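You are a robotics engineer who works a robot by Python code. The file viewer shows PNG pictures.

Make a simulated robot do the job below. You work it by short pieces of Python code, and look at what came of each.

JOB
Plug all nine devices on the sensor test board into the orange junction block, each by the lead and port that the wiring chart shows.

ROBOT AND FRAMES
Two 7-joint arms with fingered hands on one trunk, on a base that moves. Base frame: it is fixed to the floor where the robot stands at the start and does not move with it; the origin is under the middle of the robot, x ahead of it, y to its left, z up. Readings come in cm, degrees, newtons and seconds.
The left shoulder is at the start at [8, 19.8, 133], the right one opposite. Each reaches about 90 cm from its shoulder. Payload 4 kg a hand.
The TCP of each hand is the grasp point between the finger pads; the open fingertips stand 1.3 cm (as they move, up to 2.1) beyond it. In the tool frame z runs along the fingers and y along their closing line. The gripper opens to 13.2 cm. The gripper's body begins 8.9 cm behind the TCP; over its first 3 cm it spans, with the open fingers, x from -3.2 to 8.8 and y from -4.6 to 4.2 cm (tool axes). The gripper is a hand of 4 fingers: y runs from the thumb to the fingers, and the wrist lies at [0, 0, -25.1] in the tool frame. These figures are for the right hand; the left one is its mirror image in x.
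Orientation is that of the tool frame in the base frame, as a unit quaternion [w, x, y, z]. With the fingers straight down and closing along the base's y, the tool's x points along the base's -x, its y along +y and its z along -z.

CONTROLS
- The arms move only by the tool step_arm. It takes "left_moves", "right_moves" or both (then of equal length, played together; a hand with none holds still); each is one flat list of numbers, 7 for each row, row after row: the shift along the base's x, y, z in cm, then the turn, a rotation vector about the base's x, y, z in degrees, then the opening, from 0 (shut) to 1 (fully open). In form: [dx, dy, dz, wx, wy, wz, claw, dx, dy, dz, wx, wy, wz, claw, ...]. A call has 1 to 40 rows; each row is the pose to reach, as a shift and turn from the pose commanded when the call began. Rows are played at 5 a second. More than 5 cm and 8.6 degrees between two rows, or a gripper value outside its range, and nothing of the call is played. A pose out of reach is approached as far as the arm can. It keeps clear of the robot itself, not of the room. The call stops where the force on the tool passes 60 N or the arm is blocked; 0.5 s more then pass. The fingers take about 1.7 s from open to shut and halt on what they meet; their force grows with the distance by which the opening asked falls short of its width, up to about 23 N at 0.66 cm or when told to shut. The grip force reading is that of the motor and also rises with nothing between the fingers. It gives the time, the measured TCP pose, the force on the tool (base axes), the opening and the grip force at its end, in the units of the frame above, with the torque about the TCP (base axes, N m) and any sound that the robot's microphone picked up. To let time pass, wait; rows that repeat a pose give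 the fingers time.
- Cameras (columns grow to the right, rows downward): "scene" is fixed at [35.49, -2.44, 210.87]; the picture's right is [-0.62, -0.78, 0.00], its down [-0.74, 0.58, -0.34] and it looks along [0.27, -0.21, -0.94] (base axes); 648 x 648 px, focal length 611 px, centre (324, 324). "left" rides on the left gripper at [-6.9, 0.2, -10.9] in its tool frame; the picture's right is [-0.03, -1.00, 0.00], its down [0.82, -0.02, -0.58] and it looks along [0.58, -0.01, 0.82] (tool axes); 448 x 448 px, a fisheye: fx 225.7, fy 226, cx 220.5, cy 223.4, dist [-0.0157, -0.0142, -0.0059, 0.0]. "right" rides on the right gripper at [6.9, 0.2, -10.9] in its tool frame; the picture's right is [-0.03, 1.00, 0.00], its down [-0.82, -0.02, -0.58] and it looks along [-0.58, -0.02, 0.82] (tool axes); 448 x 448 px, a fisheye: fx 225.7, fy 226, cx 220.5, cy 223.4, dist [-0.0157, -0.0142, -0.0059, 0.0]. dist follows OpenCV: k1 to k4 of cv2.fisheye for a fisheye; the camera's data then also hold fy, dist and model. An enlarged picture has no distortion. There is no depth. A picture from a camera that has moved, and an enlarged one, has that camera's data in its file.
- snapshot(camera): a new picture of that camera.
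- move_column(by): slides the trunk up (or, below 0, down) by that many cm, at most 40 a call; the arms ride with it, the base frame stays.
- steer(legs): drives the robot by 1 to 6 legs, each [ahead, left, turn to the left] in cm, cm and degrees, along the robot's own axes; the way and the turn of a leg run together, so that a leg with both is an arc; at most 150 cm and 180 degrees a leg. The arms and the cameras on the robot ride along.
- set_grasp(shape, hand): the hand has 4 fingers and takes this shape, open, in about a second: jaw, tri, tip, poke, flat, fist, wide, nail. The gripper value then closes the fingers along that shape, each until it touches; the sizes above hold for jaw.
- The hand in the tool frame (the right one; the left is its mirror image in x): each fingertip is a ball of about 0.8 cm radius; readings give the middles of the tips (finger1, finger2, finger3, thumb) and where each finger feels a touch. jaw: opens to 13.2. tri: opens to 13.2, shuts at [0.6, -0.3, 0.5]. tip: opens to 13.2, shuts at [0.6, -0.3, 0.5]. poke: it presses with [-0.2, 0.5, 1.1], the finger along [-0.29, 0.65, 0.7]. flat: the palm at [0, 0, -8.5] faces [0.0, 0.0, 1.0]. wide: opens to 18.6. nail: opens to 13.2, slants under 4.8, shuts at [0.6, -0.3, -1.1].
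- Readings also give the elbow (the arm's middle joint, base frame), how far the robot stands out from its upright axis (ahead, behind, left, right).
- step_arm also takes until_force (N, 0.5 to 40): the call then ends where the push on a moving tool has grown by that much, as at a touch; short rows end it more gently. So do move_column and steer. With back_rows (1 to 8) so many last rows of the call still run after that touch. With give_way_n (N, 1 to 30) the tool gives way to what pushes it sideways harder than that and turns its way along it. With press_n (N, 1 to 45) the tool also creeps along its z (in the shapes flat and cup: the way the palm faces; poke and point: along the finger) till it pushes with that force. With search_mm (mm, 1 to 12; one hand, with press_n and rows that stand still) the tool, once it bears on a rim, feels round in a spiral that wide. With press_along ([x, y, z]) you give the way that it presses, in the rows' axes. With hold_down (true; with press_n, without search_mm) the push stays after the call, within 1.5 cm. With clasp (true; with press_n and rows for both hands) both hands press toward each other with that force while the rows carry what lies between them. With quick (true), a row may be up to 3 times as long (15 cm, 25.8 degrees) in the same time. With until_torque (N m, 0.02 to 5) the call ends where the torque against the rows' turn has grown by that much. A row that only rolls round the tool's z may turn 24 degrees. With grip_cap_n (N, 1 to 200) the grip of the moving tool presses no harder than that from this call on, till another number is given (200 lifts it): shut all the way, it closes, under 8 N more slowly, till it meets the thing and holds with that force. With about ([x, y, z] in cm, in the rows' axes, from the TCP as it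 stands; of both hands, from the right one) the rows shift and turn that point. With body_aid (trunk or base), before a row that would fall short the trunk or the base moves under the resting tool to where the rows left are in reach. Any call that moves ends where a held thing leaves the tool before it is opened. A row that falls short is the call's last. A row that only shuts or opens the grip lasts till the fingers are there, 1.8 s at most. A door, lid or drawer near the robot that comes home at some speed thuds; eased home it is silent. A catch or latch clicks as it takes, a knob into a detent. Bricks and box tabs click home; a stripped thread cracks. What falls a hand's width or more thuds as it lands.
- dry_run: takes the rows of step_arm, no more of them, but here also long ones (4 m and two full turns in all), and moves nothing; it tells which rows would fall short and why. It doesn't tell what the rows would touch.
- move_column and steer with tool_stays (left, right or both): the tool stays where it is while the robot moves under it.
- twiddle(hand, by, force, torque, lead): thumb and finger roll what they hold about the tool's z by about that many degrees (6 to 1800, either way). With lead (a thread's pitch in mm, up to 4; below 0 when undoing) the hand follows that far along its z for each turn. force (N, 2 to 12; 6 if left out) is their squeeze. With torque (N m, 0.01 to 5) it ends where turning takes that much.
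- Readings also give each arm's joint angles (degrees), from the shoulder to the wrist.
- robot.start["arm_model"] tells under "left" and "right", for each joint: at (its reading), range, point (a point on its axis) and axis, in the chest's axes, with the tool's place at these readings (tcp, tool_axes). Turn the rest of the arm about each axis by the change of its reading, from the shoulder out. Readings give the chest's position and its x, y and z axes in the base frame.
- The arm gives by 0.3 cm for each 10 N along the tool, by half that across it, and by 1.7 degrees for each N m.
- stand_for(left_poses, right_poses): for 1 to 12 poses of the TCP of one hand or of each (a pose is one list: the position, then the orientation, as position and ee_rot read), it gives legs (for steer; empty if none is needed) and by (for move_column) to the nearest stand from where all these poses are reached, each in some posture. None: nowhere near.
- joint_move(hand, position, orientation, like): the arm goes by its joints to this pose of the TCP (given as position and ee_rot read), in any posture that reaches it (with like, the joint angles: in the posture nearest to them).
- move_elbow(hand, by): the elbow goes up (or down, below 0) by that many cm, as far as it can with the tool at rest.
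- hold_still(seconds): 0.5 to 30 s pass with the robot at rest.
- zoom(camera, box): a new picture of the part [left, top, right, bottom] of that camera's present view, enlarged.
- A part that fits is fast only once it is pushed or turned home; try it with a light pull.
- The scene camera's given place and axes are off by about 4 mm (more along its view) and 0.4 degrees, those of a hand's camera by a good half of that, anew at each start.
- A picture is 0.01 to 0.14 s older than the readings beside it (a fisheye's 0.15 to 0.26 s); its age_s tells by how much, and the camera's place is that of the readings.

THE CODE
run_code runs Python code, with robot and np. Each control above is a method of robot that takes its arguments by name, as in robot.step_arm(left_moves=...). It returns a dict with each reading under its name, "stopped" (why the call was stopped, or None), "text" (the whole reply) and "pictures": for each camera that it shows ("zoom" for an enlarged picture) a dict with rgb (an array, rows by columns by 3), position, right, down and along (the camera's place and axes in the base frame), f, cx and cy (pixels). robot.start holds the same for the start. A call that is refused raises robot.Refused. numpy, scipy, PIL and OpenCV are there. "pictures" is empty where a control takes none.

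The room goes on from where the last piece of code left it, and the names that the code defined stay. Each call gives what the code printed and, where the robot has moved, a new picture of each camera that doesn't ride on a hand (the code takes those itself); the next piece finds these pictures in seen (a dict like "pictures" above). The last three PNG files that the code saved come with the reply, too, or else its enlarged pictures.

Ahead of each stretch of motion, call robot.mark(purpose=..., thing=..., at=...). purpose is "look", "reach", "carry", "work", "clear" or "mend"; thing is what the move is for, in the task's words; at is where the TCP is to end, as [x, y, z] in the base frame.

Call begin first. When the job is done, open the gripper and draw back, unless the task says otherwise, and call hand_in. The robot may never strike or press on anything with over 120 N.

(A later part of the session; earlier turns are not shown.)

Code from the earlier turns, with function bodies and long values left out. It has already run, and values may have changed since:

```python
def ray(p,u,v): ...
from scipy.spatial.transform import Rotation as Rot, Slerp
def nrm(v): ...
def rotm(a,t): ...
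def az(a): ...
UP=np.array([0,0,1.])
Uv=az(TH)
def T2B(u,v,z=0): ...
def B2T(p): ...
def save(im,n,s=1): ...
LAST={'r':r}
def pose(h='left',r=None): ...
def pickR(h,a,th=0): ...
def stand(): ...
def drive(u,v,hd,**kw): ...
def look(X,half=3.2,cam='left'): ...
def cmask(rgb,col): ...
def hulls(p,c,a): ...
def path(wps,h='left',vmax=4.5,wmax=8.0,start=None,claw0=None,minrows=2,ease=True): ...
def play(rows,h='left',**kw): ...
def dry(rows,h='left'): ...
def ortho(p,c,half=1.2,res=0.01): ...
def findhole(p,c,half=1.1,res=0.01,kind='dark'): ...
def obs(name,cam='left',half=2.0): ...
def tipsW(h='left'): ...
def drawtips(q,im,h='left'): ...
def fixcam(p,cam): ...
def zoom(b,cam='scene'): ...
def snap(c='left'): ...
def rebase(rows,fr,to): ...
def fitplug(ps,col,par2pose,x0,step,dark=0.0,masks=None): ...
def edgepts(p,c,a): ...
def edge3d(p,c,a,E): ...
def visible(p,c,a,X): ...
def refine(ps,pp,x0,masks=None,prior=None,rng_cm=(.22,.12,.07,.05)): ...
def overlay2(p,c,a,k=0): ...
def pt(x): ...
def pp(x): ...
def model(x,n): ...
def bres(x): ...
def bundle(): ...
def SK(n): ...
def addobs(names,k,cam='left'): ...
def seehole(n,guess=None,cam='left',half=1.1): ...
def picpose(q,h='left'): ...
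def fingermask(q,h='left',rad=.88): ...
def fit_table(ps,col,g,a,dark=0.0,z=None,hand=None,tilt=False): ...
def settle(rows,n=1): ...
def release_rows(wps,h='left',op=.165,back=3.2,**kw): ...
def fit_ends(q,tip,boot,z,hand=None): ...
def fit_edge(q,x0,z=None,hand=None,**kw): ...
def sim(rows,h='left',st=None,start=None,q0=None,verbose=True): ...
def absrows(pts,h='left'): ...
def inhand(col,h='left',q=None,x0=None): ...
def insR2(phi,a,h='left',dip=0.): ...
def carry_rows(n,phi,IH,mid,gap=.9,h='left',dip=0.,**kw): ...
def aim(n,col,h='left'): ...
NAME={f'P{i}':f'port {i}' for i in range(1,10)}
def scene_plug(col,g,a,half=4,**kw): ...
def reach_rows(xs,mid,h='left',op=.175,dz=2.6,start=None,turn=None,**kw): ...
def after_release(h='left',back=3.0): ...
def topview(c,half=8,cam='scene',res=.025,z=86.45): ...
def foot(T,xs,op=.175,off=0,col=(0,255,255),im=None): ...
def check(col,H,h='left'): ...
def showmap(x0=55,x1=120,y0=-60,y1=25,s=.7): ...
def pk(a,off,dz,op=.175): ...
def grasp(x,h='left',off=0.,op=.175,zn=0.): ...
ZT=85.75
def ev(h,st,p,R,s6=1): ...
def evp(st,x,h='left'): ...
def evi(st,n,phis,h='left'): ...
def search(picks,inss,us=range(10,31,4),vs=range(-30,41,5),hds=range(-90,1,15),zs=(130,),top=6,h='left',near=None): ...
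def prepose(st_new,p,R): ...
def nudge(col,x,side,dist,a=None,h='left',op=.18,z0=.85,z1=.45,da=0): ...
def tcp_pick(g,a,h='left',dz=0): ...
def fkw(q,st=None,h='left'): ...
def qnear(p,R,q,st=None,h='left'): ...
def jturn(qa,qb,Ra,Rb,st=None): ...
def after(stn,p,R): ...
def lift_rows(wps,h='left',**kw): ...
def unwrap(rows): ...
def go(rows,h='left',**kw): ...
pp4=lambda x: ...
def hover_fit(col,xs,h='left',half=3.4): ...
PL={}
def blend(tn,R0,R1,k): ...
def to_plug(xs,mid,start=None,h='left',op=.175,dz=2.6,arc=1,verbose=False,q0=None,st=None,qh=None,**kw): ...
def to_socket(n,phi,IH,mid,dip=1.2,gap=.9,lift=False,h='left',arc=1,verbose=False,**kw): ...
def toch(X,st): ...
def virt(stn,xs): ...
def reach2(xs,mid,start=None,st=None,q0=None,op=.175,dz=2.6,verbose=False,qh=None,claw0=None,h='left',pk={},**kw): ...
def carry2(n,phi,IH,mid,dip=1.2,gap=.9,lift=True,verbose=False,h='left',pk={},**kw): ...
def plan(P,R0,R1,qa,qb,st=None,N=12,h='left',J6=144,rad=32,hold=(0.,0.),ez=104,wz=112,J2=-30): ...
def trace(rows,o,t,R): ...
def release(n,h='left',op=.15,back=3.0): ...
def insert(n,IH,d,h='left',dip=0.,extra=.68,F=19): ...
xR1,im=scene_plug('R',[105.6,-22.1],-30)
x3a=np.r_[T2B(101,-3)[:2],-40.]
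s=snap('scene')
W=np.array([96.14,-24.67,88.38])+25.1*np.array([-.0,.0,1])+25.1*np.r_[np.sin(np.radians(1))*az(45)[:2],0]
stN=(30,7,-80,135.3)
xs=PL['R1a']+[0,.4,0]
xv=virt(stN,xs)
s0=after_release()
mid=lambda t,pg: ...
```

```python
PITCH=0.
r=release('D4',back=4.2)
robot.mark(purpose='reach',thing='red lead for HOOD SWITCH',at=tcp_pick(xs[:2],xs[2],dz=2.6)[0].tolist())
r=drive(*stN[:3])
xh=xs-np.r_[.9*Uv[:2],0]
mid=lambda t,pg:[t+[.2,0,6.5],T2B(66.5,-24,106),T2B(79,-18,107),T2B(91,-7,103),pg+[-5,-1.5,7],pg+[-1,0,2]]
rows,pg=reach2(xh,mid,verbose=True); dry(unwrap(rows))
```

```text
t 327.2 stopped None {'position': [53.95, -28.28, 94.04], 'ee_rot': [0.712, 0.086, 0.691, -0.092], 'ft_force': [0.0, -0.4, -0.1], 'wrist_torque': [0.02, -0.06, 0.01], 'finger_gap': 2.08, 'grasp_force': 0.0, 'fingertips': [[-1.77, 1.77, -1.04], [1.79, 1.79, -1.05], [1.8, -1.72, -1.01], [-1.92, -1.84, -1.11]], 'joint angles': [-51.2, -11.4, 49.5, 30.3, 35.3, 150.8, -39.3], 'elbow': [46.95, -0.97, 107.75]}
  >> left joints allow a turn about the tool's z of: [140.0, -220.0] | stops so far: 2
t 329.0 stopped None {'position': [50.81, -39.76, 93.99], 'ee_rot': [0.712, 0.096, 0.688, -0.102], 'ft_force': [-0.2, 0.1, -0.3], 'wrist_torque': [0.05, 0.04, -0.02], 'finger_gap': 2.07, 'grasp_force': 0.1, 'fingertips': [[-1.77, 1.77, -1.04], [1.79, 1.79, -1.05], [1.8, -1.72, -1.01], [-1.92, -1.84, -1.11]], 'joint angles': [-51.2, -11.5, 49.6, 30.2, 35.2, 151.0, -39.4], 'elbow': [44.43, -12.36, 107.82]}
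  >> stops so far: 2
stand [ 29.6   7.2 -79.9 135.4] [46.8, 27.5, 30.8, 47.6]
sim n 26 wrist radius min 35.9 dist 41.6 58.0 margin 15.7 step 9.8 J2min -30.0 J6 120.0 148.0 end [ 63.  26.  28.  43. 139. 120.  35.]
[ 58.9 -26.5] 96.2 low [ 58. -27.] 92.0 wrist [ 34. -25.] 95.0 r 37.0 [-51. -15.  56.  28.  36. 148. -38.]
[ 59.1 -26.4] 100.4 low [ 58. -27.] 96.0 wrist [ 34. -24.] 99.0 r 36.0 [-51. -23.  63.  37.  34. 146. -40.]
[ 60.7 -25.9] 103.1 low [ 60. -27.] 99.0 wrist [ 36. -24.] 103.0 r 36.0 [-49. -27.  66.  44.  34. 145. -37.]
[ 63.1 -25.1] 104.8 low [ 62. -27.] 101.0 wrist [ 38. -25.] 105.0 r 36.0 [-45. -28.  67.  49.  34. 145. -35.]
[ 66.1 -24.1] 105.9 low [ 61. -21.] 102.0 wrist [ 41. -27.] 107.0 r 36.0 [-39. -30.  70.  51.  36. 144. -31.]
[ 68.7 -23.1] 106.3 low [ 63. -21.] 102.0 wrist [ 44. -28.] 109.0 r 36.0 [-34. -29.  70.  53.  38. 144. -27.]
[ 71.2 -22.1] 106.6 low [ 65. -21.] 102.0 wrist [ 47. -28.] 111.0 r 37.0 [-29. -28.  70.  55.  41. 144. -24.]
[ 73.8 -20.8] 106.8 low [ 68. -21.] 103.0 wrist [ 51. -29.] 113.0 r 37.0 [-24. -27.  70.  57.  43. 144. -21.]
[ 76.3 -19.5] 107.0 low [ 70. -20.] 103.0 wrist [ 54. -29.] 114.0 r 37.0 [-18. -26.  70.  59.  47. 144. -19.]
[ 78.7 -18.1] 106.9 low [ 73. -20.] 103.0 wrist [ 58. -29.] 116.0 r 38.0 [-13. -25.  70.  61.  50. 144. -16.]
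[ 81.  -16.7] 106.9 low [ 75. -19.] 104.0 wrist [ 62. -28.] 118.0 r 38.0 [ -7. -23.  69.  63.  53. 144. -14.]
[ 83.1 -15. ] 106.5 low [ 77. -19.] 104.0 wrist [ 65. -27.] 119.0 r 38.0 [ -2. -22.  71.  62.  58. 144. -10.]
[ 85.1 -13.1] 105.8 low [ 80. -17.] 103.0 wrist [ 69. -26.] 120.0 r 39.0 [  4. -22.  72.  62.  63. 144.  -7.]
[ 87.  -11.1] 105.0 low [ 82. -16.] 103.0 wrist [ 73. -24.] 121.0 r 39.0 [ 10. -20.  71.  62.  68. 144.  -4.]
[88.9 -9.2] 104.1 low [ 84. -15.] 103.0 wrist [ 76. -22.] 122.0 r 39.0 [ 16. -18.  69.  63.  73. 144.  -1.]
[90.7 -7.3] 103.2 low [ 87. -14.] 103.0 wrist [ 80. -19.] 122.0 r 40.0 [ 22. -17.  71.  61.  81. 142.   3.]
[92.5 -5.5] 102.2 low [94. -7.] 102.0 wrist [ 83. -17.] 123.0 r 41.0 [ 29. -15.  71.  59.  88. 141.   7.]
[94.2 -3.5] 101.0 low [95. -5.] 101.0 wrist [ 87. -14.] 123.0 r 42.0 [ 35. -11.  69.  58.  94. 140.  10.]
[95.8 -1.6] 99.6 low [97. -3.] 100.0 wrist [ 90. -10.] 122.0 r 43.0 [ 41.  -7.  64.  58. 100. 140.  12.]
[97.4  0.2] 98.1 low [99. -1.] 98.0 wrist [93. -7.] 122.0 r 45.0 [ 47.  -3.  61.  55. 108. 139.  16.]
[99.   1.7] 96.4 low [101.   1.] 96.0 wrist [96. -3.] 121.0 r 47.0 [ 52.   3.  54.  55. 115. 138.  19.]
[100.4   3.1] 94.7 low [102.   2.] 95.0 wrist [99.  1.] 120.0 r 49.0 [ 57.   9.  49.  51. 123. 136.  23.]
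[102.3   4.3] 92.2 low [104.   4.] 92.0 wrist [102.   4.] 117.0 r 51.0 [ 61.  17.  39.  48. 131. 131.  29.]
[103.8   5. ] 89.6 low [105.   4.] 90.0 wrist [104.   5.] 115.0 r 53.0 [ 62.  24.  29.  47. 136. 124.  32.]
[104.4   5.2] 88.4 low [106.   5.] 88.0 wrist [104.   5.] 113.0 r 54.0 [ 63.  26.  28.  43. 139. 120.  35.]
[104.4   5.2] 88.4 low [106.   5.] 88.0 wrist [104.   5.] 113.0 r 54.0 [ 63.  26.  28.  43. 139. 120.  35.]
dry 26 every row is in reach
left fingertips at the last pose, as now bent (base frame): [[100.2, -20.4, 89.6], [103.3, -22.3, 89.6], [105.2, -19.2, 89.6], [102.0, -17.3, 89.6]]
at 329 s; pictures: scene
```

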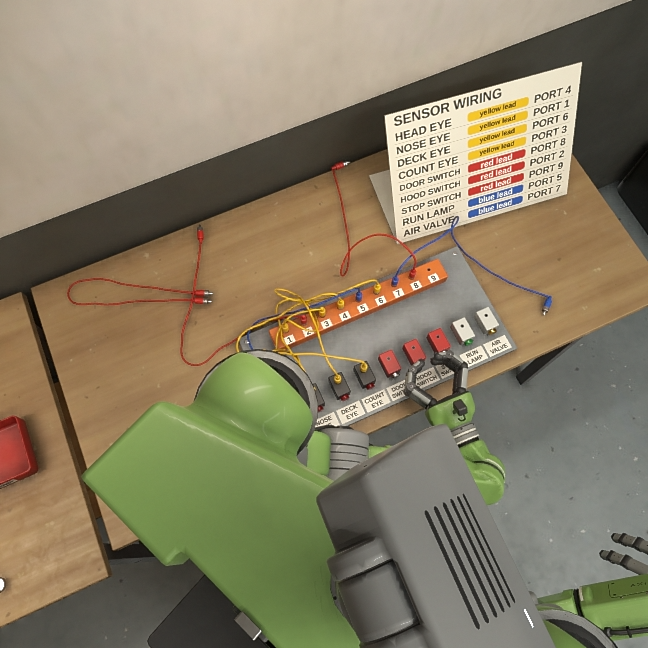

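```python
r=go(rows); x2=hover_fit('R',xs); print(B2T(x2[:2]),B2T(tcp_pick(x2[:2],x2[2])[0][:2]))
```

```text
t 335.2 stopped None {'position': [102.57, -19.82, 88.39], 'ee_rot': [-0.001, 0.962, -0.272, 0.0], 'ft_force': [-0.5, -0.1, 0.0], 'wrist_torque': [-0.02, -0.02, 0.0], 'finger_gap': 2.19, 'grasp_force': 0.1, 'fingertips': [[-1.73, 1.87, -1.15], [1.78, 1.86, -1.06], [1.8, -1.95, -1.07], [-1.87, -1.86, -1.07]], 'joint angles': [63.6, 30.1, 14.4, 56.4, 135.5, 125.8, 30.4], 'elbow': [73.08, -11.29, 111.68]}
  >> left joints allow a turn about the tool's z of: [210.0, -140.0] | stops so far: 2
fit [105.3  -21.33 -30.65] moved [ 0.14 -0.15  0.93] rms 0.016
[107.34574054   4.46170327] [105.43131297   5.04046665]
at 335 s; pictures: scene, fit.png
```

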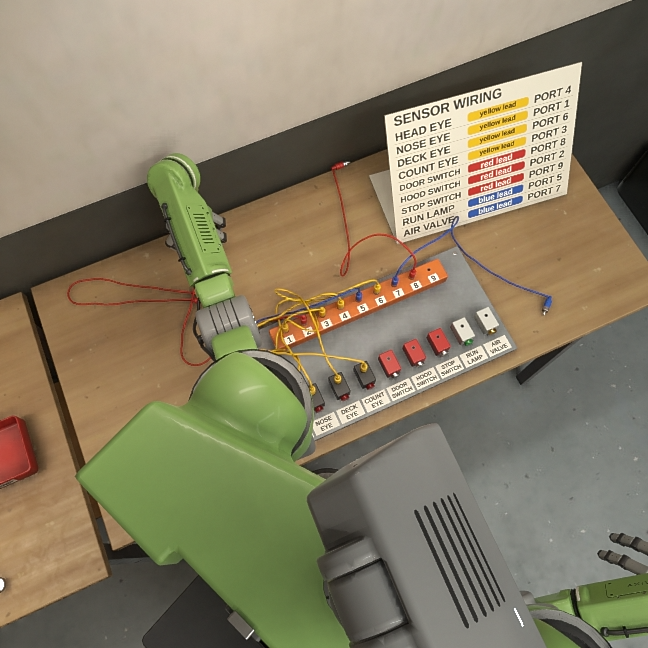

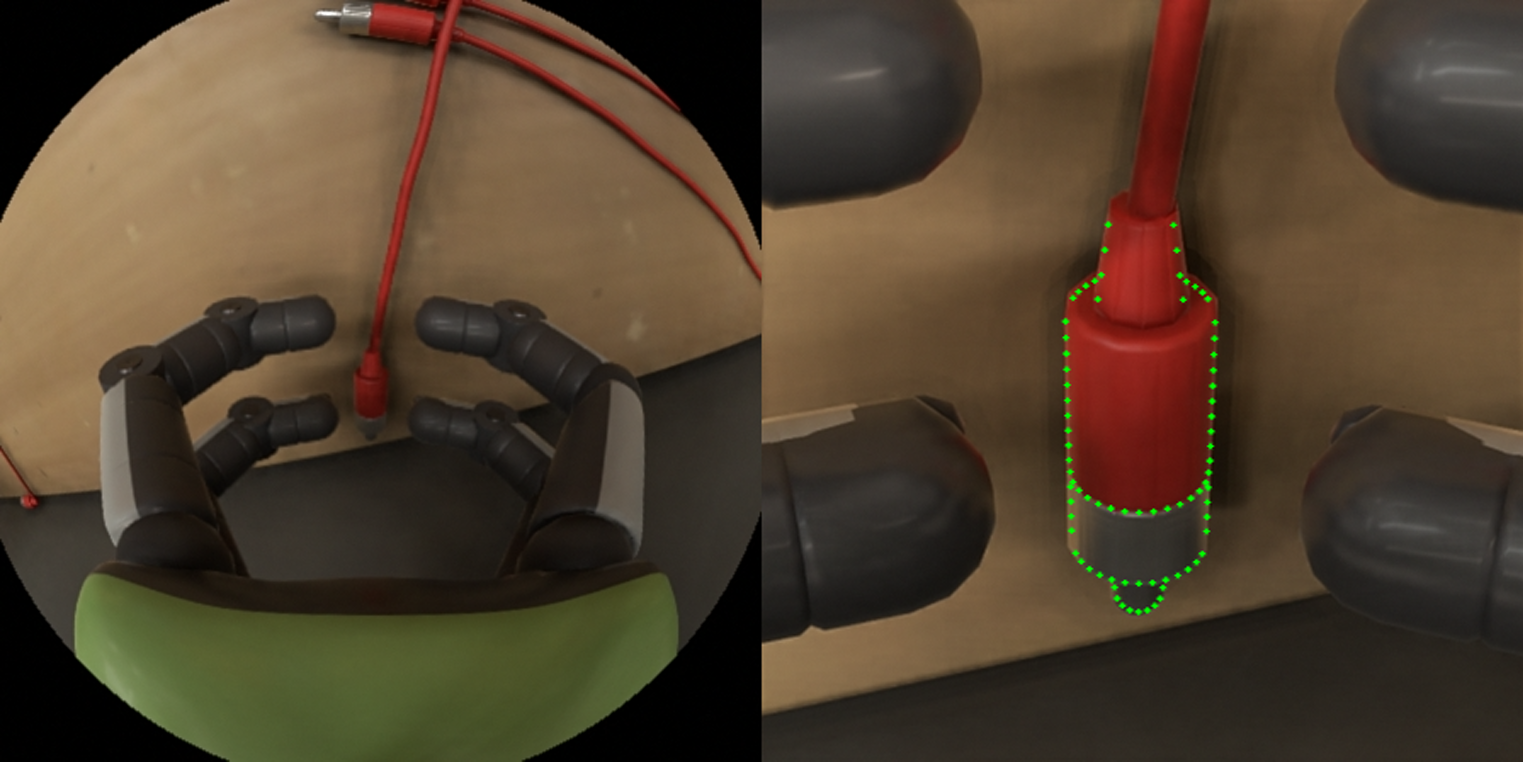

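```python
r=grasp(x2); IH=inhand('R'); print(IH['x'].round(2),IH['zg'],IH['rms']); save(np.hstack([snap('left')['rgb'],IH['im']]),'fit',1.5)
mid=lambda t,p2:[t+[-3,0,7],T2B(95,-6,102),T2B(85,-18,106.5),T2B(74,-24.5,107),T2B(66,-26.5,104.5),p2+[.2,0,4]]
rows,p2=carry2('D6',2,IH,mid,dip=0,verbose=True); dry(unwrap(rows))
```

```text
t 336.5 stopped None {'position': [103.68, -20.13, 85.86], 'ee_rot': [-0.002, 0.965, -0.264, 0.0], 'ft_force': [0.0, 0.0, -0.6], 'wrist_torque': [0.02, 0.03, -0.02], 'finger_gap': 2.19, 'grasp_force': 0.0, 'fingertips': [[-1.73, 1.87, -1.15], [1.78, 1.86, -1.06], [1.8, -1.95, -1.07], [-1.87, -1.86, -1.07]], 'joint angles': [63.5, 34.9, 8.7, 51.4, 141.0, 116.6, 36.9], 'elbow': [74.18, -11.66, 111.75]}
  >> left joints allow a turn about the tool's z of: [210.0, -130.0] | stops so far: 2
t 338.4 stopped None {'position': [103.67, -20.34, 85.82], 'ee_rot': [-0.002, 0.965, -0.264, 0.0], 'ft_force': [-0.3, -0.3, 2.9], 'mean force': [-0.06, 0.08, 2.45], 'wrist_torque': [0.04, 0.0, 0.0], 'finger_gap': 0.4, 'grasp_force': 5.2, 'fingertips': [[-1.8, 0.62, -1.11], [1.75, 1.34, -1.11], [1.8, -1.33, -1.03], [-1.98, -0.88, -1.13]], 'touch': [[-1.82, 0.59, -0.35], [1.84, 0.65, -1.01], [1.74, -0.71, -1.09], [-1.92, -0.75, -0.27]], 'joint angles': [63.5, 35.4, 8.4, 51.0, 141.3, 116.1, 37.3], 'elbow': [73.96, -11.53, 112.19]}
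  >> left joints allow a turn about the tool's z of: [210.0, -130.0] | stops so far: 2
[ 1.91 -0.03 -1.07  0.11  0.24] 0.2689284407060667 0.004035650119843858
sim n 28 wrist radius min 37.6 dist 45.6 59.8 margin 19.1 step 12.4 J2min -22.0 J6 118.0 145.0 end [-43. -14.  58.  26.  42. 142. -34.]
[105.5   5. ] 86.4 low [107.   5.] 86.0 wrist [106.   5.] 111.0 r 55.0 [ 63.  37.   6.  53. 140. 118.  37.]
[105.5   5. ] 87.2 low [107.   5.] 87.0 wrist [106.   5.] 112.0 r 55.0 [ 63.  37.   6.  54. 139. 120.  36.]
[105.5   5. ] 88.4 low [107.   5.] 88.0 wrist [106.   5.] 113.0 r 55.0 [ 63.  35.  11.  53. 137. 122.  34.]
[104.4   4.7] 90.3 low [106.   4.] 90.0 wrist [104.   4.] 115.0 r 54.0 [ 62.  30.  17.  57. 132. 129.  30.]
[102.1   4.1] 93.5 low [104.   3.] 94.0 wrist [101.   2.] 118.0 r 51.0 [ 59.  22.  26.  63. 120. 140.  20.]
[100.7   2.9] 95.4 low [102.   2.] 95.0 wrist [99. -2.] 120.0 r 49.0 [ 54.  15.  35.  64. 111. 143.  15.]
[99.3  1.3] 97.2 low [101.   0.] 97.0 wrist [96. -6.] 121.0 r 47.0 [ 49.   8.  44.  63. 104. 144.  11.]
[98.1 -0.9] 98.9 low [100.  -2.] 99.0 wrist [ 93. -10.] 122.0 r 46.0 [ 43.   3.  53.  59.  99. 143.  10.]
[96.8 -3.2] 100.4 low [98. -4.] 100.0 wrist [ 90. -13.] 122.0 r 45.0 [ 37.  -1.  58.  57.  93. 143.   7.]
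[95.4 -5.4] 101.7 low [97. -7.] 101.0 wrist [ 87. -17.] 122.0 r 44.0 [ 32.  -5.  65.  53.  89. 141.   7.]
[93.9 -7.5] 102.8 low [95. -9.] 102.0 wrist [ 84. -20.] 122.0 r 44.0 [ 26.  -8.  70.  50.  84. 140.   5.]
[92.3 -9.6] 103.8 low [ 88. -16.] 103.0 wrist [ 81. -23.] 122.0 r 44.0 [ 20. -10.  73.  48.  79. 139.   3.]
[ 90.7 -11.9] 104.8 low [ 86. -17.] 103.0 wrist [ 78. -26.] 121.0 r 43.0 [ 15. -10.  70.  50.  72. 142.  -2.]
[ 88.9 -14.1] 105.5 low [ 84. -19.] 103.0 wrist [ 74. -28.] 120.0 r 43.0 [  9. -11.  71.  49.  67. 142.  -5.]
[ 87.1 -16.1] 106.1 low [ 81. -20.] 104.0 wrist [ 71. -30.] 119.0 r 43.0 [  4. -11.  70.  48.  62. 142.  -9.]
[ 85. -18.] 106.5 low [ 79. -21.] 103.0 wrist [ 67. -32.] 118.0 r 43.0 [ -1. -13.  73.  45.  59. 142. -11.]
[ 82.8 -19.7] 106.7 low [ 77. -22.] 103.0 wrist [ 64. -33.] 116.0 r 43.0 [ -6. -13.  71.  46.  54. 142. -16.]
[ 80.5 -21.3] 106.8 low [ 74. -22.] 103.0 wrist [ 60. -33.] 115.0 r 43.0 [-11. -15.  72.  43.  51. 142. -18.]
[ 78.  -22.9] 106.9 low [ 72. -23.] 103.0 wrist [ 56. -34.] 113.0 r 42.0 [-16. -15.  70.  44.  47. 143. -23.]
[ 75.3 -24. ] 106.9 low [ 69. -23.] 103.0 wrist [ 53. -33.] 112.0 r 42.0 [-21. -17.  71.  41.  44. 143. -26.]
[ 72.6 -24.8] 106.8 low [ 67. -23.] 103.0 wrist [ 49. -32.] 110.0 r 41.0 [-27. -18.  69.  43.  40. 144. -31.]
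[ 69.7 -25.6] 106.4 low [ 69. -28.] 102.0 wrist [ 45. -31.] 108.0 r 40.0 [-32. -20.  70.  42.  37. 145. -35.]
[ 67.  -26.2] 105.2 low [ 66. -28.] 101.0 wrist [ 42. -30.] 106.0 r 39.0 [-36. -22.  71.  37.  37. 144. -37.]
[ 65.  -26.5] 103.3 low [ 64. -27.] 99.0 wrist [ 40. -29.] 103.0 r 39.0 [-40. -21.  69.  34.  36. 145. -40.]
[ 63.9 -26.5] 100.2 low [ 63. -27.] 96.0 wrist [ 39. -28.] 100.0 r 38.0 [-42. -20.  66.  30.  38. 143. -39.]
[ 63.6 -26.5] 97.1 low [ 63. -27.] 93.0 wrist [ 39. -27.] 97.0 r 38.0 [-43. -16.  61.  26.  41. 142. -35.]
[ 63.6 -26.5] 95.8 low [ 63. -27.] 91.0 wrist [ 39. -27.] 96.0 r 38.0 [-43. -14.  58.  26.  42. 142. -34.]
[ 63.6 -26.5] 95.8 low [ 63. -27.] 91.0 wrist [ 39. -27.] 96.0 r 38.0 [-43. -14.  58.  26.  42. 142. -34.]
dry 28 every row is in reach
left fingertips at the last pose, as now bent (base frame): [[54.5, -40.0, 97.5], [54.6, -39.4, 93.8], [54.1, -41.9, 93.9], [54.2, -41.5, 97.6]]
at 338 s; pictures: scene, fit.png
```

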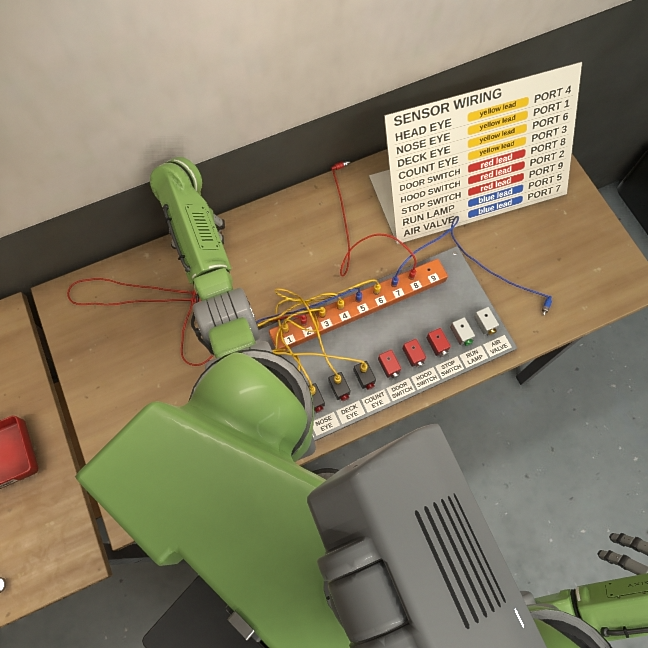

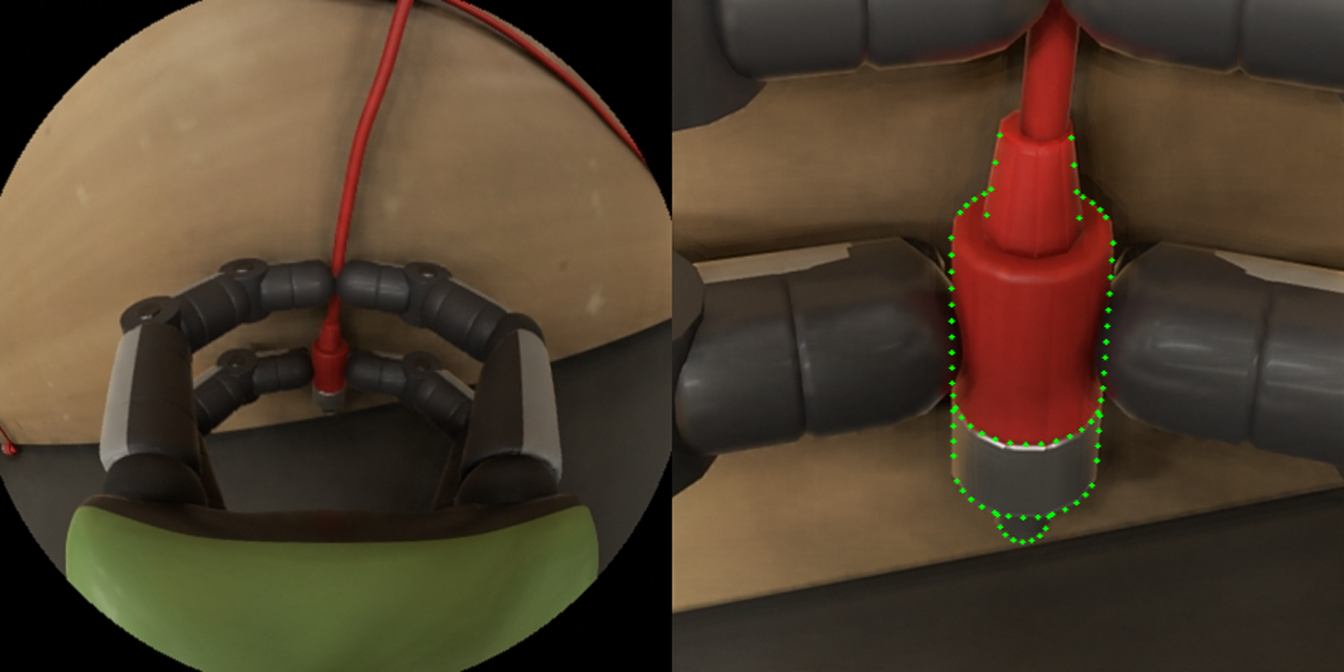

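```python
robot.mark(purpose='carry',thing='red lead to HOOD SWITCH',at=p2.tolist())
r=go(rows); IH,H,d=aim('D6','R')
```

```text
t 344.8 stopped None {'position': [55.38, -40.81, 95.69], 'ee_rot': [0.704, 0.069, 0.703, -0.073], 'ft_force': [0.7, 1.2, -0.3], 'wrist_torque': [-0.03, -0.01, 0.04], 'finger_gap': 0.36, 'grasp_force': 4.8, 'fingertips': [[-1.8, 0.62, -1.11], [1.75, 1.34, -1.11], [1.8, -1.33, -1.03], [-1.98, -0.88, -1.13]], 'touch': [None, [1.86, 0.73, -1.01], [1.79, -0.69, -0.99], None], 'joint angles': [-43.1, -13.7, 49.3, 38.6, 39.2, 144.0, -39.6], 'elbow': [46.36, -11.85, 107.61]}
  >> left joints allow a turn about the tool's z of: [150.0, -220.0] | stops so far: 2
inhand [ 1.93 -0.02  0.2   0.49  0.25] zg 0.27 rms 0.002 tilt [ 0.007  0.003 -1.   ] hole-model [0.28 0.17 0.04] 0.79 d [-0.09  0.16 -0.87]
at 345 s; pictures: scene, fit.png
```

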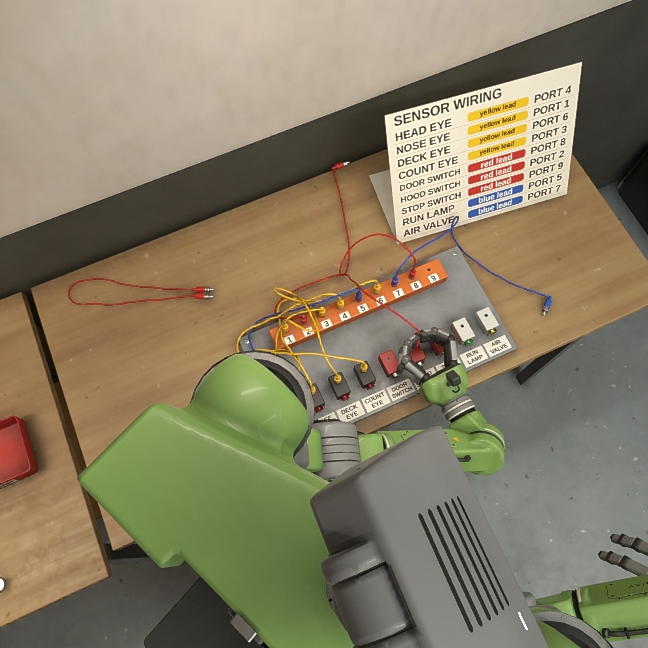

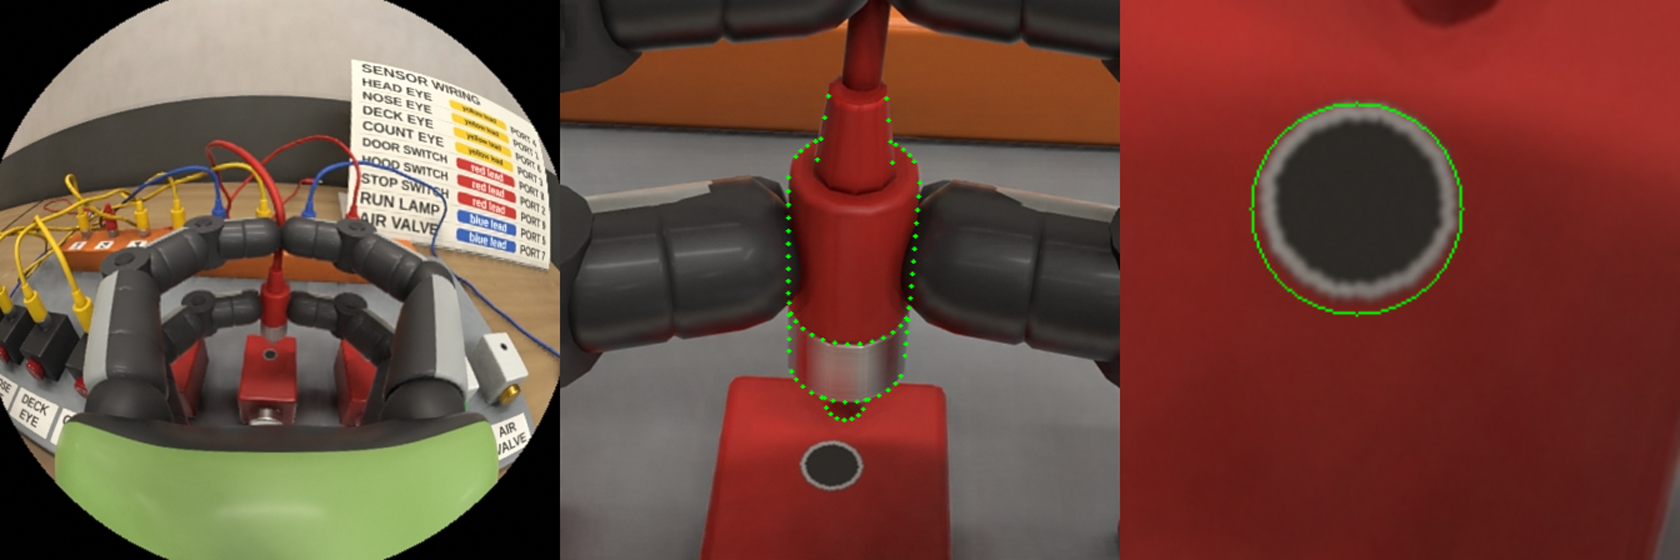

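```python
def insert(n,IH,d,h='left',dip=0.,extra=.68,F=19,fw=0.,lat=0.):
    t,R=pose(h); aw=IH['aW']; w=np.cross(aw,-UP)*.8; Rn=Rot.from_rotvec(w).as_matrix()@R
    dp=np.degrees(-np.arcsin(Rn[2,2]))
    if dp<dip-.3: Rn=rotm(nrm(np.cross(Rn[:,2],-UP)),np.radians(dip-.3-dp))@Rn
    sh=R@IH['tip']-Rn@IH['tip']; w=np.degrees(Rot.from_matrix(Rn@R.T).as_rotvec()); gap=-d[2]; dx=sh+[d[0],d[1],0]
    robot.mark(purpose='work',thing='plug into '+NAME[n],at=(t+dx-[0,0,gap+.95]).tolist())
    zs=[max(gap-.55,0)]+list(np.arange(gap-.3,gap+1.0,.17))
    r=play([[*(dx-[0,0,z]),*w,0] for z in zs],h,until_force=4,grip_cap_n=10)
    dep=t[2]+sh[2]-gap-r[h+'_position'][2]; print('depth',round(dep,2))
    if 'snap' in r['text']: return True
    if dep<.17: return False
    e=(t+dx-np.array(r[h+'_position']))[:2]; e=np.clip(e,-.15,.15)*.7+fw*nrm(R[:,2]*[1,1,0])[:2]+lat*R[:2,1]; print('shift',e.round(2))
    L=1.05-dep+extra; r=play([[*(e*min(1,i/4)),-z,0,0,0,0] for i,z in enumerate(np.linspace(.05,L,7),1)],h,until_force=F,grip_cap_n=22)
    print('depth',round(t[2]+sh[2]-gap-r[h+'_position'][2],2))
    return 'snap' in r['text']
ok=insert('D6',IH,d,dip=-2,fw=.25,lat=.08); print(ok); I=check('R',H); showmap(50,115,-75,20,.7)
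```

```text
t 347.0 stopped stopped in row 9 (left hand): the force on the tool changed by as much as was asked; the commanded pose now lies on the row's line, as far along as the tool got {'position': [55.37, -40.72, 94.45], 'ee_rot': [0.7, 0.069, 0.708, -0.071], 'ft_force': [0.3, 0.3, -0.5], 'wrist_torque': [0.0, -0.02, -0.01], 'finger_gap': 0.26, 'grasp_force': 9.4, 'fingertips': [[-1.74, 0.57, -1.08], [1.8, 1.23, -1.16], [1.84, -1.17, -1.11], [-1.9, -0.79, -1.11]], 'touch': [None, [1.92, 0.7, -1.0], [1.85, -0.68, -1.08], None], 'joint angles': [-43.4, -12.2, 47.2, 37.7, 40.7, 143.8, -37.6], 'elbow': [46.09, -12.38, 107.13]}
  >> left joints allow a turn about the tool's z of: [150.0, -220.0] | stops so far: 2 | stopped in row 9 (left hand): the force on the tool changed by as much as was asked; the commanded pose now lies on the row's line, as far along as the tool got
depth 0.37
shift [0.22 0.08]
t 348.8 stopped None {'position': [55.41, -40.66, 93.56], 'ee_rot': [0.699, 0.068, 0.708, -0.076], 'ft_force': [1.3, 2.2, 16.0], 'wrist_torque': [0.07, 0.2, 0.0], 'finger_gap': 0.09, 'grasp_force': 22.1, 'fingertips': [[-1.77, 0.35, -1.29], [1.8, 1.23, -1.2], [1.74, -1.08, -1.24], [-1.82, -0.58, -1.16]], 'touch': [None, [2.0, 0.68, -1.11], [1.8, -0.72, -1.04], None], 'joint angles': [-43.1, -10.8, 45.0, 37.1, 42.2, 142.4, -34.8], 'elbow': [46.22, -12.64, 107.34]}
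  >> left joints allow a turn about the tool's z of: [150.0, -210.0] | heard: snap | stops so far: 2
depth 1.26
True
after [ 2.06 -0.   -0.39  1.15  0.54] tip-hole [ 0.11  0.02 -1.42] [-0.015  0.01  -1.   ]
at 349 s; pictures: scene, fit.png, map.png
```

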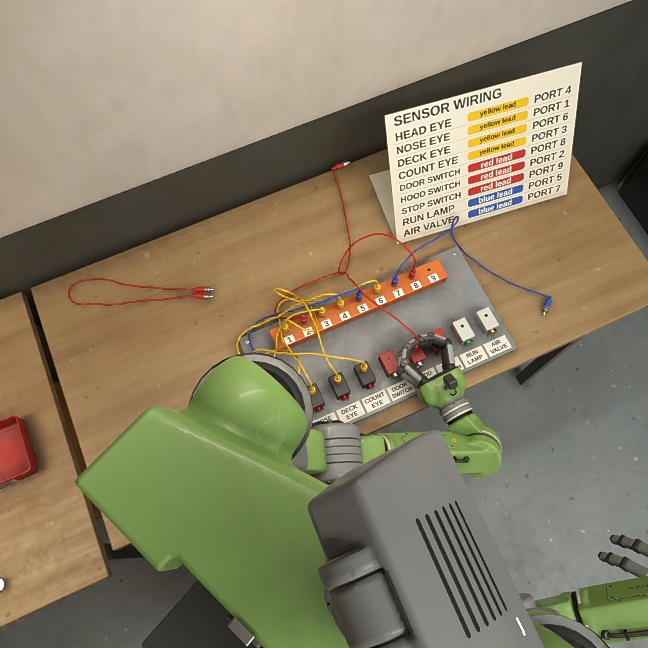

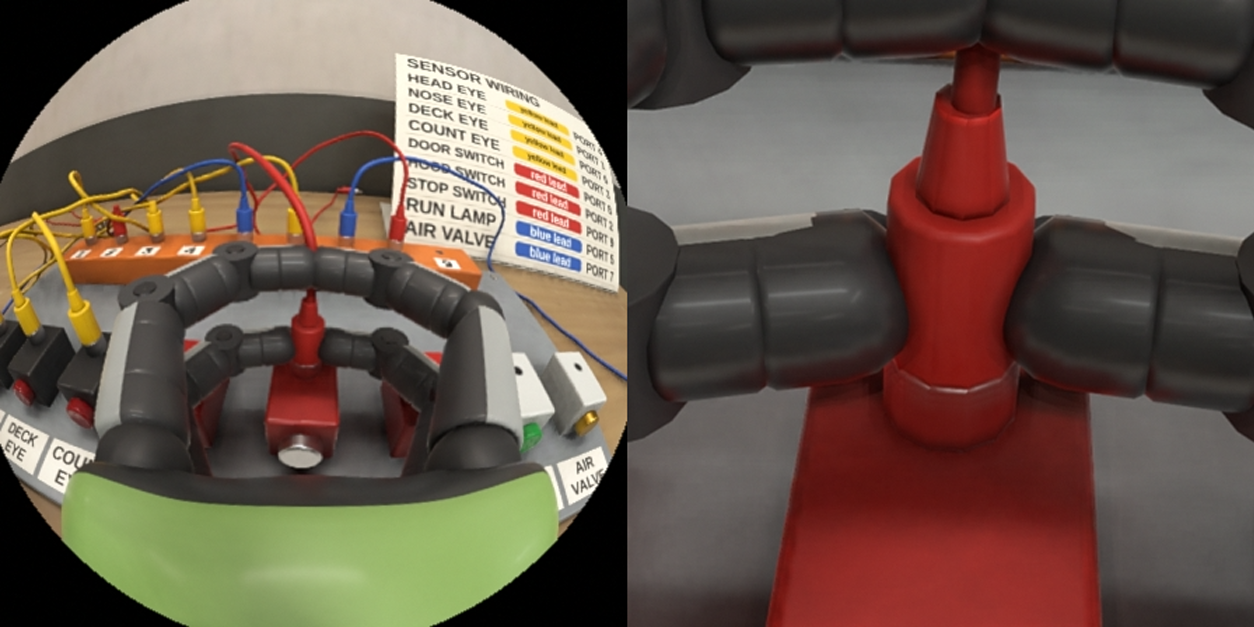

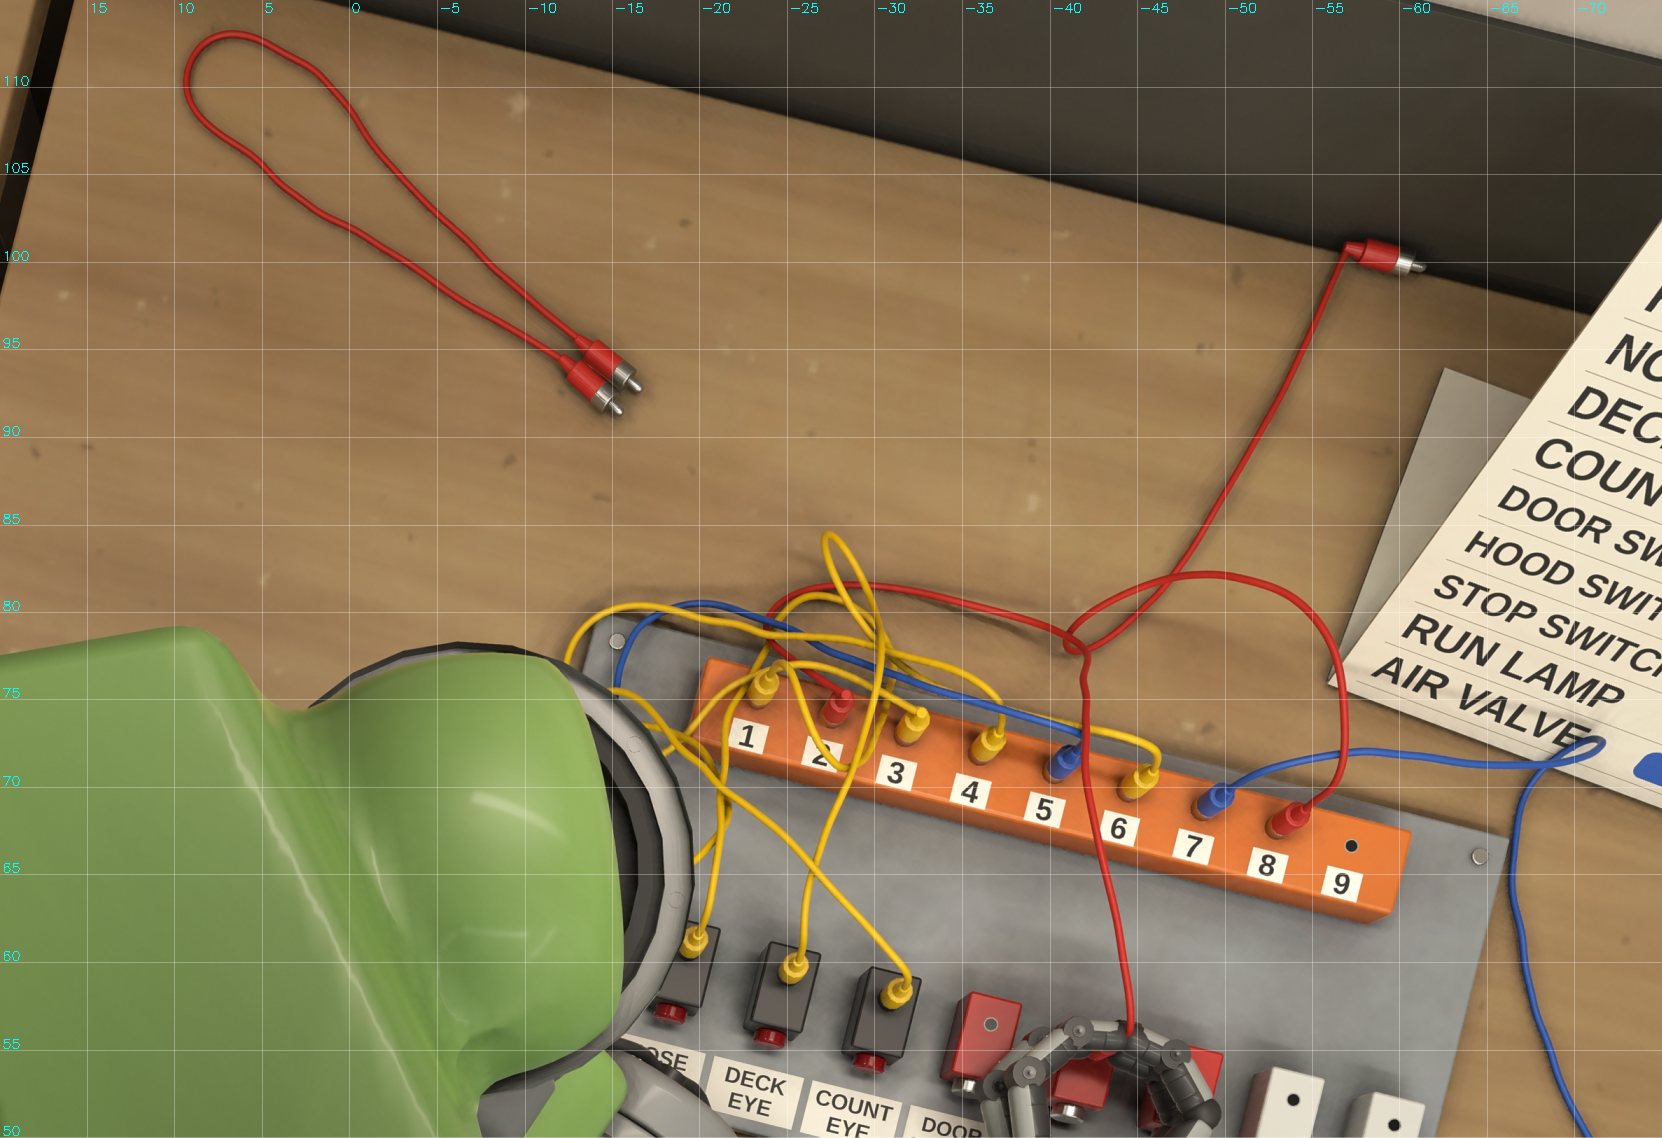

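```python
ql=look([74,-19,91],10,'left'); save(ql['rgb'],'l',2.2); qs=look([77,-27,91],11,'scene'); save(qs['rgb'],'s',1.8)
```

```text
at 349 s; pictures: l.png, s.png
```

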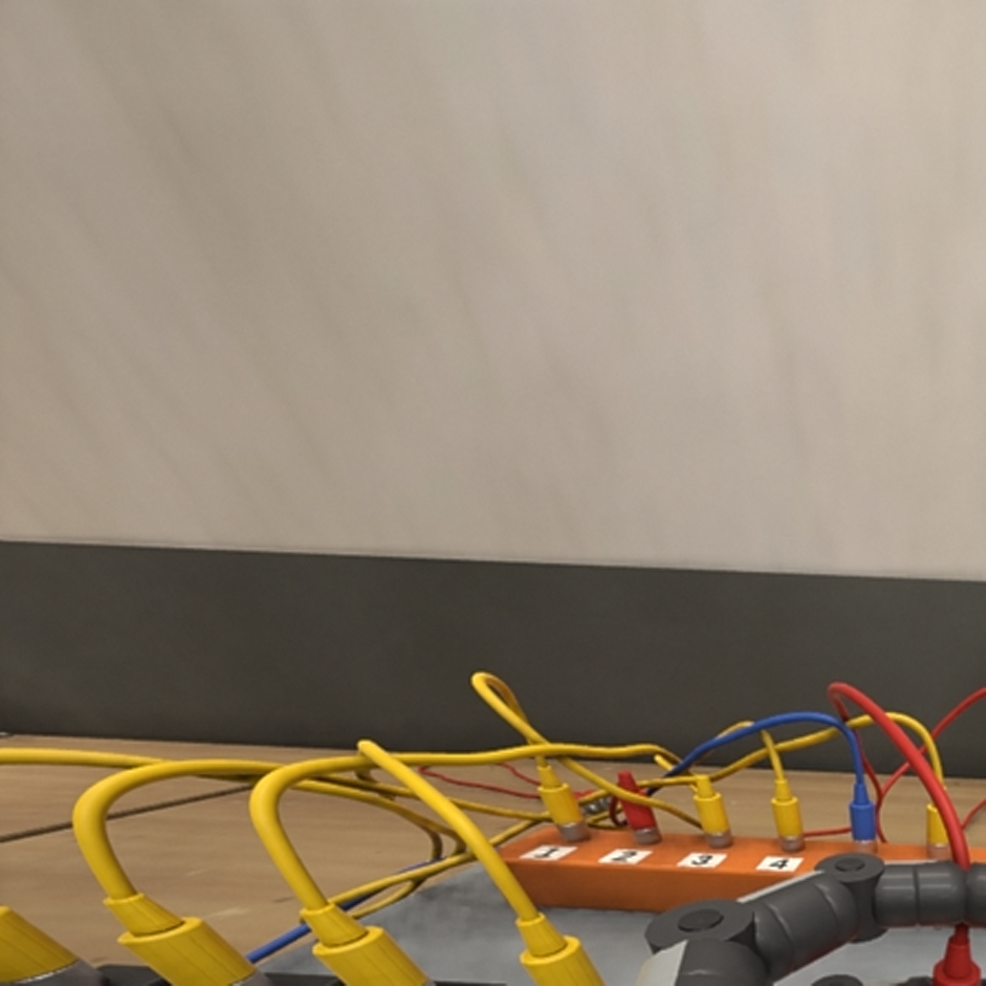

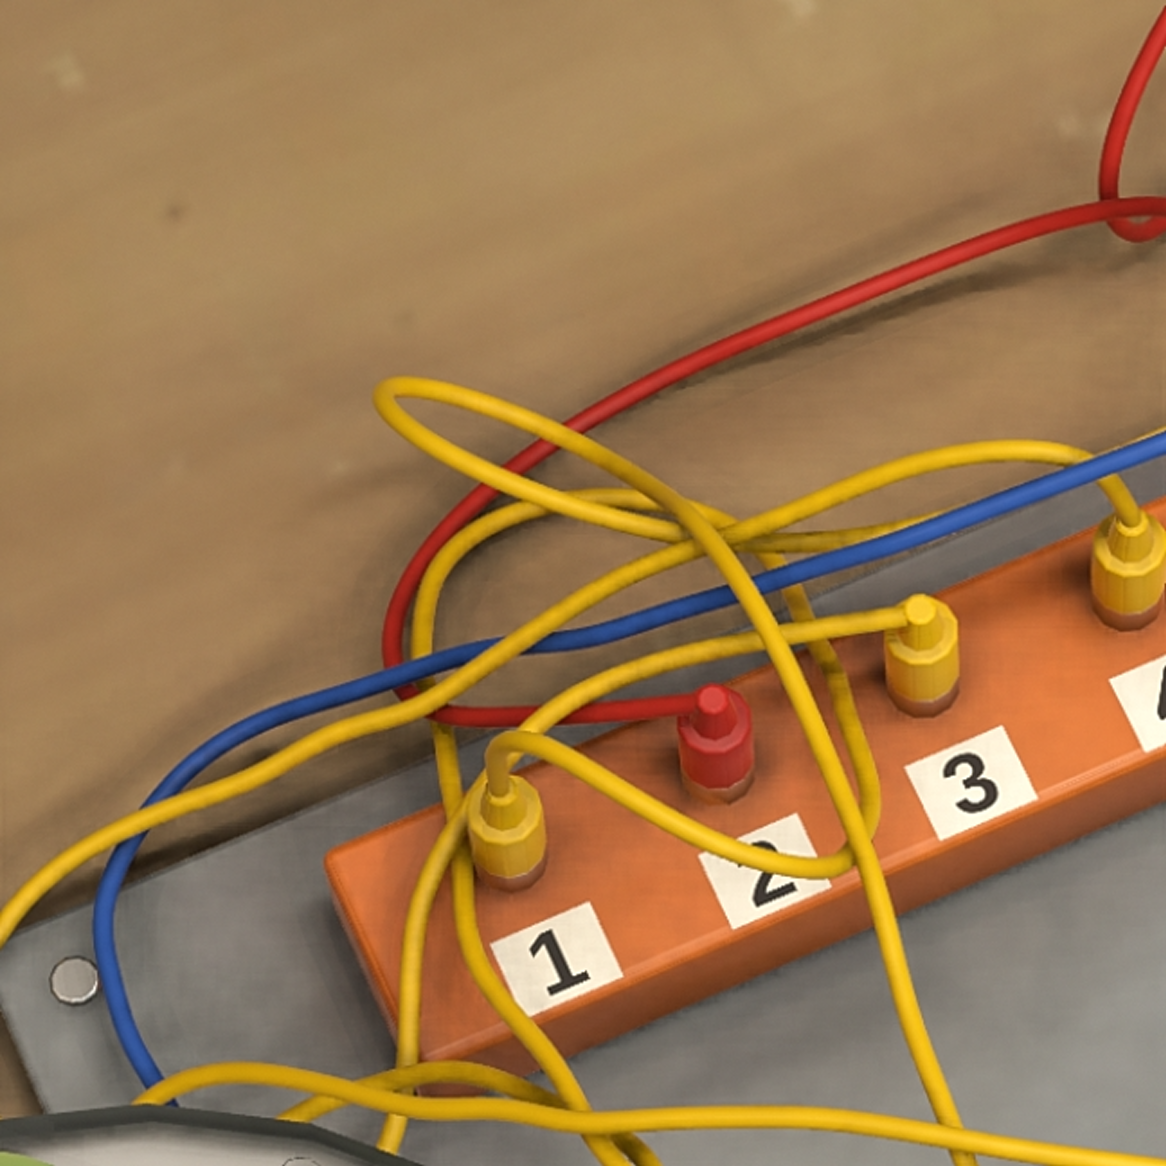

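```python
def clampR(a,tilt): return pickR('left',a,-tilt)
def clampP(C,R,dz=0): return np.array([C[0],C[1],ZT+.8+dz])-R@np.array([1.8,0,-1.12])
T=topview([94,-53],8,res=.025,z=85.95); m,_=cmask(T['img'],'R')
pts=[]
for x in (90,92,94,96,98):
    i=int(T['n']+(T['c'][0]-x)/T['res']); j=np.nonzero(m[i]>.5)[0]; pts.append((x,T['c'][1]-(j.mean()-T['n'])*T['res']))
print(np.round(pts,1),[np.round(B2T(p),1) for p in pts])
C0=np.array(pts[2])+[0,.35]; a0=np.degrees(np.arctan2(pts[0][1]-pts[4][1],-8)); print(C0,a0,B2T(C0))
Rc=clampR(a0,28); pc=clampP(C0,Rc,2.6); print(pc,Rc[:,2].round(2),Rc[:,0].round(2),ev('left',stand(),pc-[0,0,2.6],Rc))
s0=after_release(); t,R=s0; qa=qnear(t,R,np.array(LAST['r']['left_joint angles'])); qb=ev('left',stand(),pc,Rc)[1]
def reach_cord(t,R,qa):
    wps,Q=plan([t,t+[.2,0,6.5],T2B(67,-26.5,106.5),T2B(80,-26,109),T2B(93,-26,105),pc+[-2,1,6],pc],R,Rc,qa,qb,hold=(1,1))
    return settle(path([(p,Rr,.175) for p,Rr in wps],start=(t,R),claw0=.15,wmax=8.2))
rows=reach_cord(t,R,qa); o=sim(rows,start=s0,q0=qa); trace(rows,o,t,R); dry(unwrap(rebase(rows,s0,pose())))
```

```text
[[ 90.  -51.8]
 [ 92.  -52.9]
 [ 94.  -53.9]
 [ 96.  -54.8]
 [ 98.  -55.7]] [array([ 99.8, -28.7]), array([102. , -29.4]), array([104.2, -29.8]), array([106.3, -30.3]), array([108.5, -30.6])]
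[ 94.    -53.525] 154.010766416167 [104.0695878  -29.50333066]
[ 95.9012259  -54.45184763  89.00614751] [ 0.42 -0.21 -0.88] [-0.79  0.39 -0.47] (np.float64(3.700704226938484), array([ 26.94656591,  45.0865005 ,  -0.35436322,  41.26786272,
       145.83134273,  72.39901437, -79.13349431]))
sim n 17 wrist radius min 36.9 dist 41.8 61.5 margin 15.6 step 10.5 J2min -28.0 J6 75.0 148.0 end [ 27.  37.  19.  32. 145.  75. -80.]
[ 60.5 -26.3] 96.8 low [ 60. -26.] 92.0 wrist [ 36. -26.] 97.0 r 38.0 [-48. -15.  57.  31.  37. 148. -41.]
[ 60.9 -26.3] 101.2 low [ 60. -26.] 97.0 wrist [ 36. -26.] 102.0 r 37.0 [-48. -24.  67.  38.  37. 145. -46.]
[ 63.4 -26.4] 104.7 low [ 62. -27.] 100.0 wrist [ 39. -27.] 107.0 r 37.0 [-43. -28.  72.  45.  41. 142. -51.]
[ 67.4 -26.5] 106.7 low [ 66. -27.] 102.0 wrist [ 43. -28.] 111.0 r 37.0 [-36. -28.  71.  54.  47. 136. -56.]
[ 71.6 -26.4] 107.9 low [ 69. -26.] 104.0 wrist [ 48. -29.] 114.0 r 37.0 [-29. -27.  71.  59.  55. 131. -59.]
[ 75.9 -26.1] 108.7 low [ 73. -26.] 105.0 wrist [ 53. -30.] 117.0 r 38.0 [-21. -25.  72.  61.  63. 126. -62.]
[ 80.3 -26. ] 108.9 low [ 78. -26.] 105.0 wrist [ 58. -30.] 119.0 r 39.0 [-14. -21.  69.  64.  71. 121. -67.]
[ 84.7 -25.9] 108.3 low [ 82. -26.] 105.0 wrist [ 63. -30.] 120.0 r 40.0 [ -6. -17.  68.  63.  81. 116. -69.]
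[ 88.8 -25.8] 106.9 low [ 85. -26.] 104.0 wrist [ 68. -29.] 121.0 r 41.0 [  1. -13.  67.  60.  91. 111. -71.]
[ 92.8 -26. ] 105.1 low [ 89. -26.] 102.0 wrist [ 74. -29.] 121.0 r 44.0 [  8.  -8.  65.  54. 101. 106. -73.]
[ 96.5 -26.8] 102.9 low [ 93. -27.] 100.0 wrist [ 79. -29.] 121.0 r 46.0 [ 13.   1.  59.  51. 111. 102. -76.]
[ 99.8 -27.9] 100.2 low [ 96. -28.] 98.0 wrist [ 84. -29.] 119.0 r 50.0 [ 18.   9.  54.  43. 121.  96. -77.]
[102.7 -29. ] 97.0 low [ 98. -28.] 95.0 wrist [ 89. -29.] 118.0 r 53.0 [ 22.  19.  44.  39. 130.  91. -80.]
[104.8 -29.7] 93.2 low [100. -29.] 92.0 wrist [ 93. -28.] 115.0 r 55.0 [ 25.  29.  35.  30. 140.  83. -81.]
[105.8 -29.9] 90.3 low [101. -29.] 89.0 wrist [ 94. -28.] 112.0 r 56.0 [ 27.  34.  25.  30. 144.  77. -80.]
[106.1 -29.9] 89.0 low [102. -29.] 88.0 wrist [ 95. -27.] 111.0 r 57.0 [ 27.  37.  19.  32. 145.  75. -80.]
[106.1 -29.9] 89.0 low [102. -29.] 88.0 wrist [ 95. -27.] 111.0 r 57.0 [ 27.  37.  19.  32. 145.  75. -80.]
dry 17 every row is in reach
left fingertips at the last pose, as now bent (base frame): [[97.1, -54.6, 90.4], [94.6, -52.4, 88.7], [93.6, -54.4, 88.7], [96.7, -55.4, 90.4]]
at 349 s; pictures: scene, 1162_zoom.png
```

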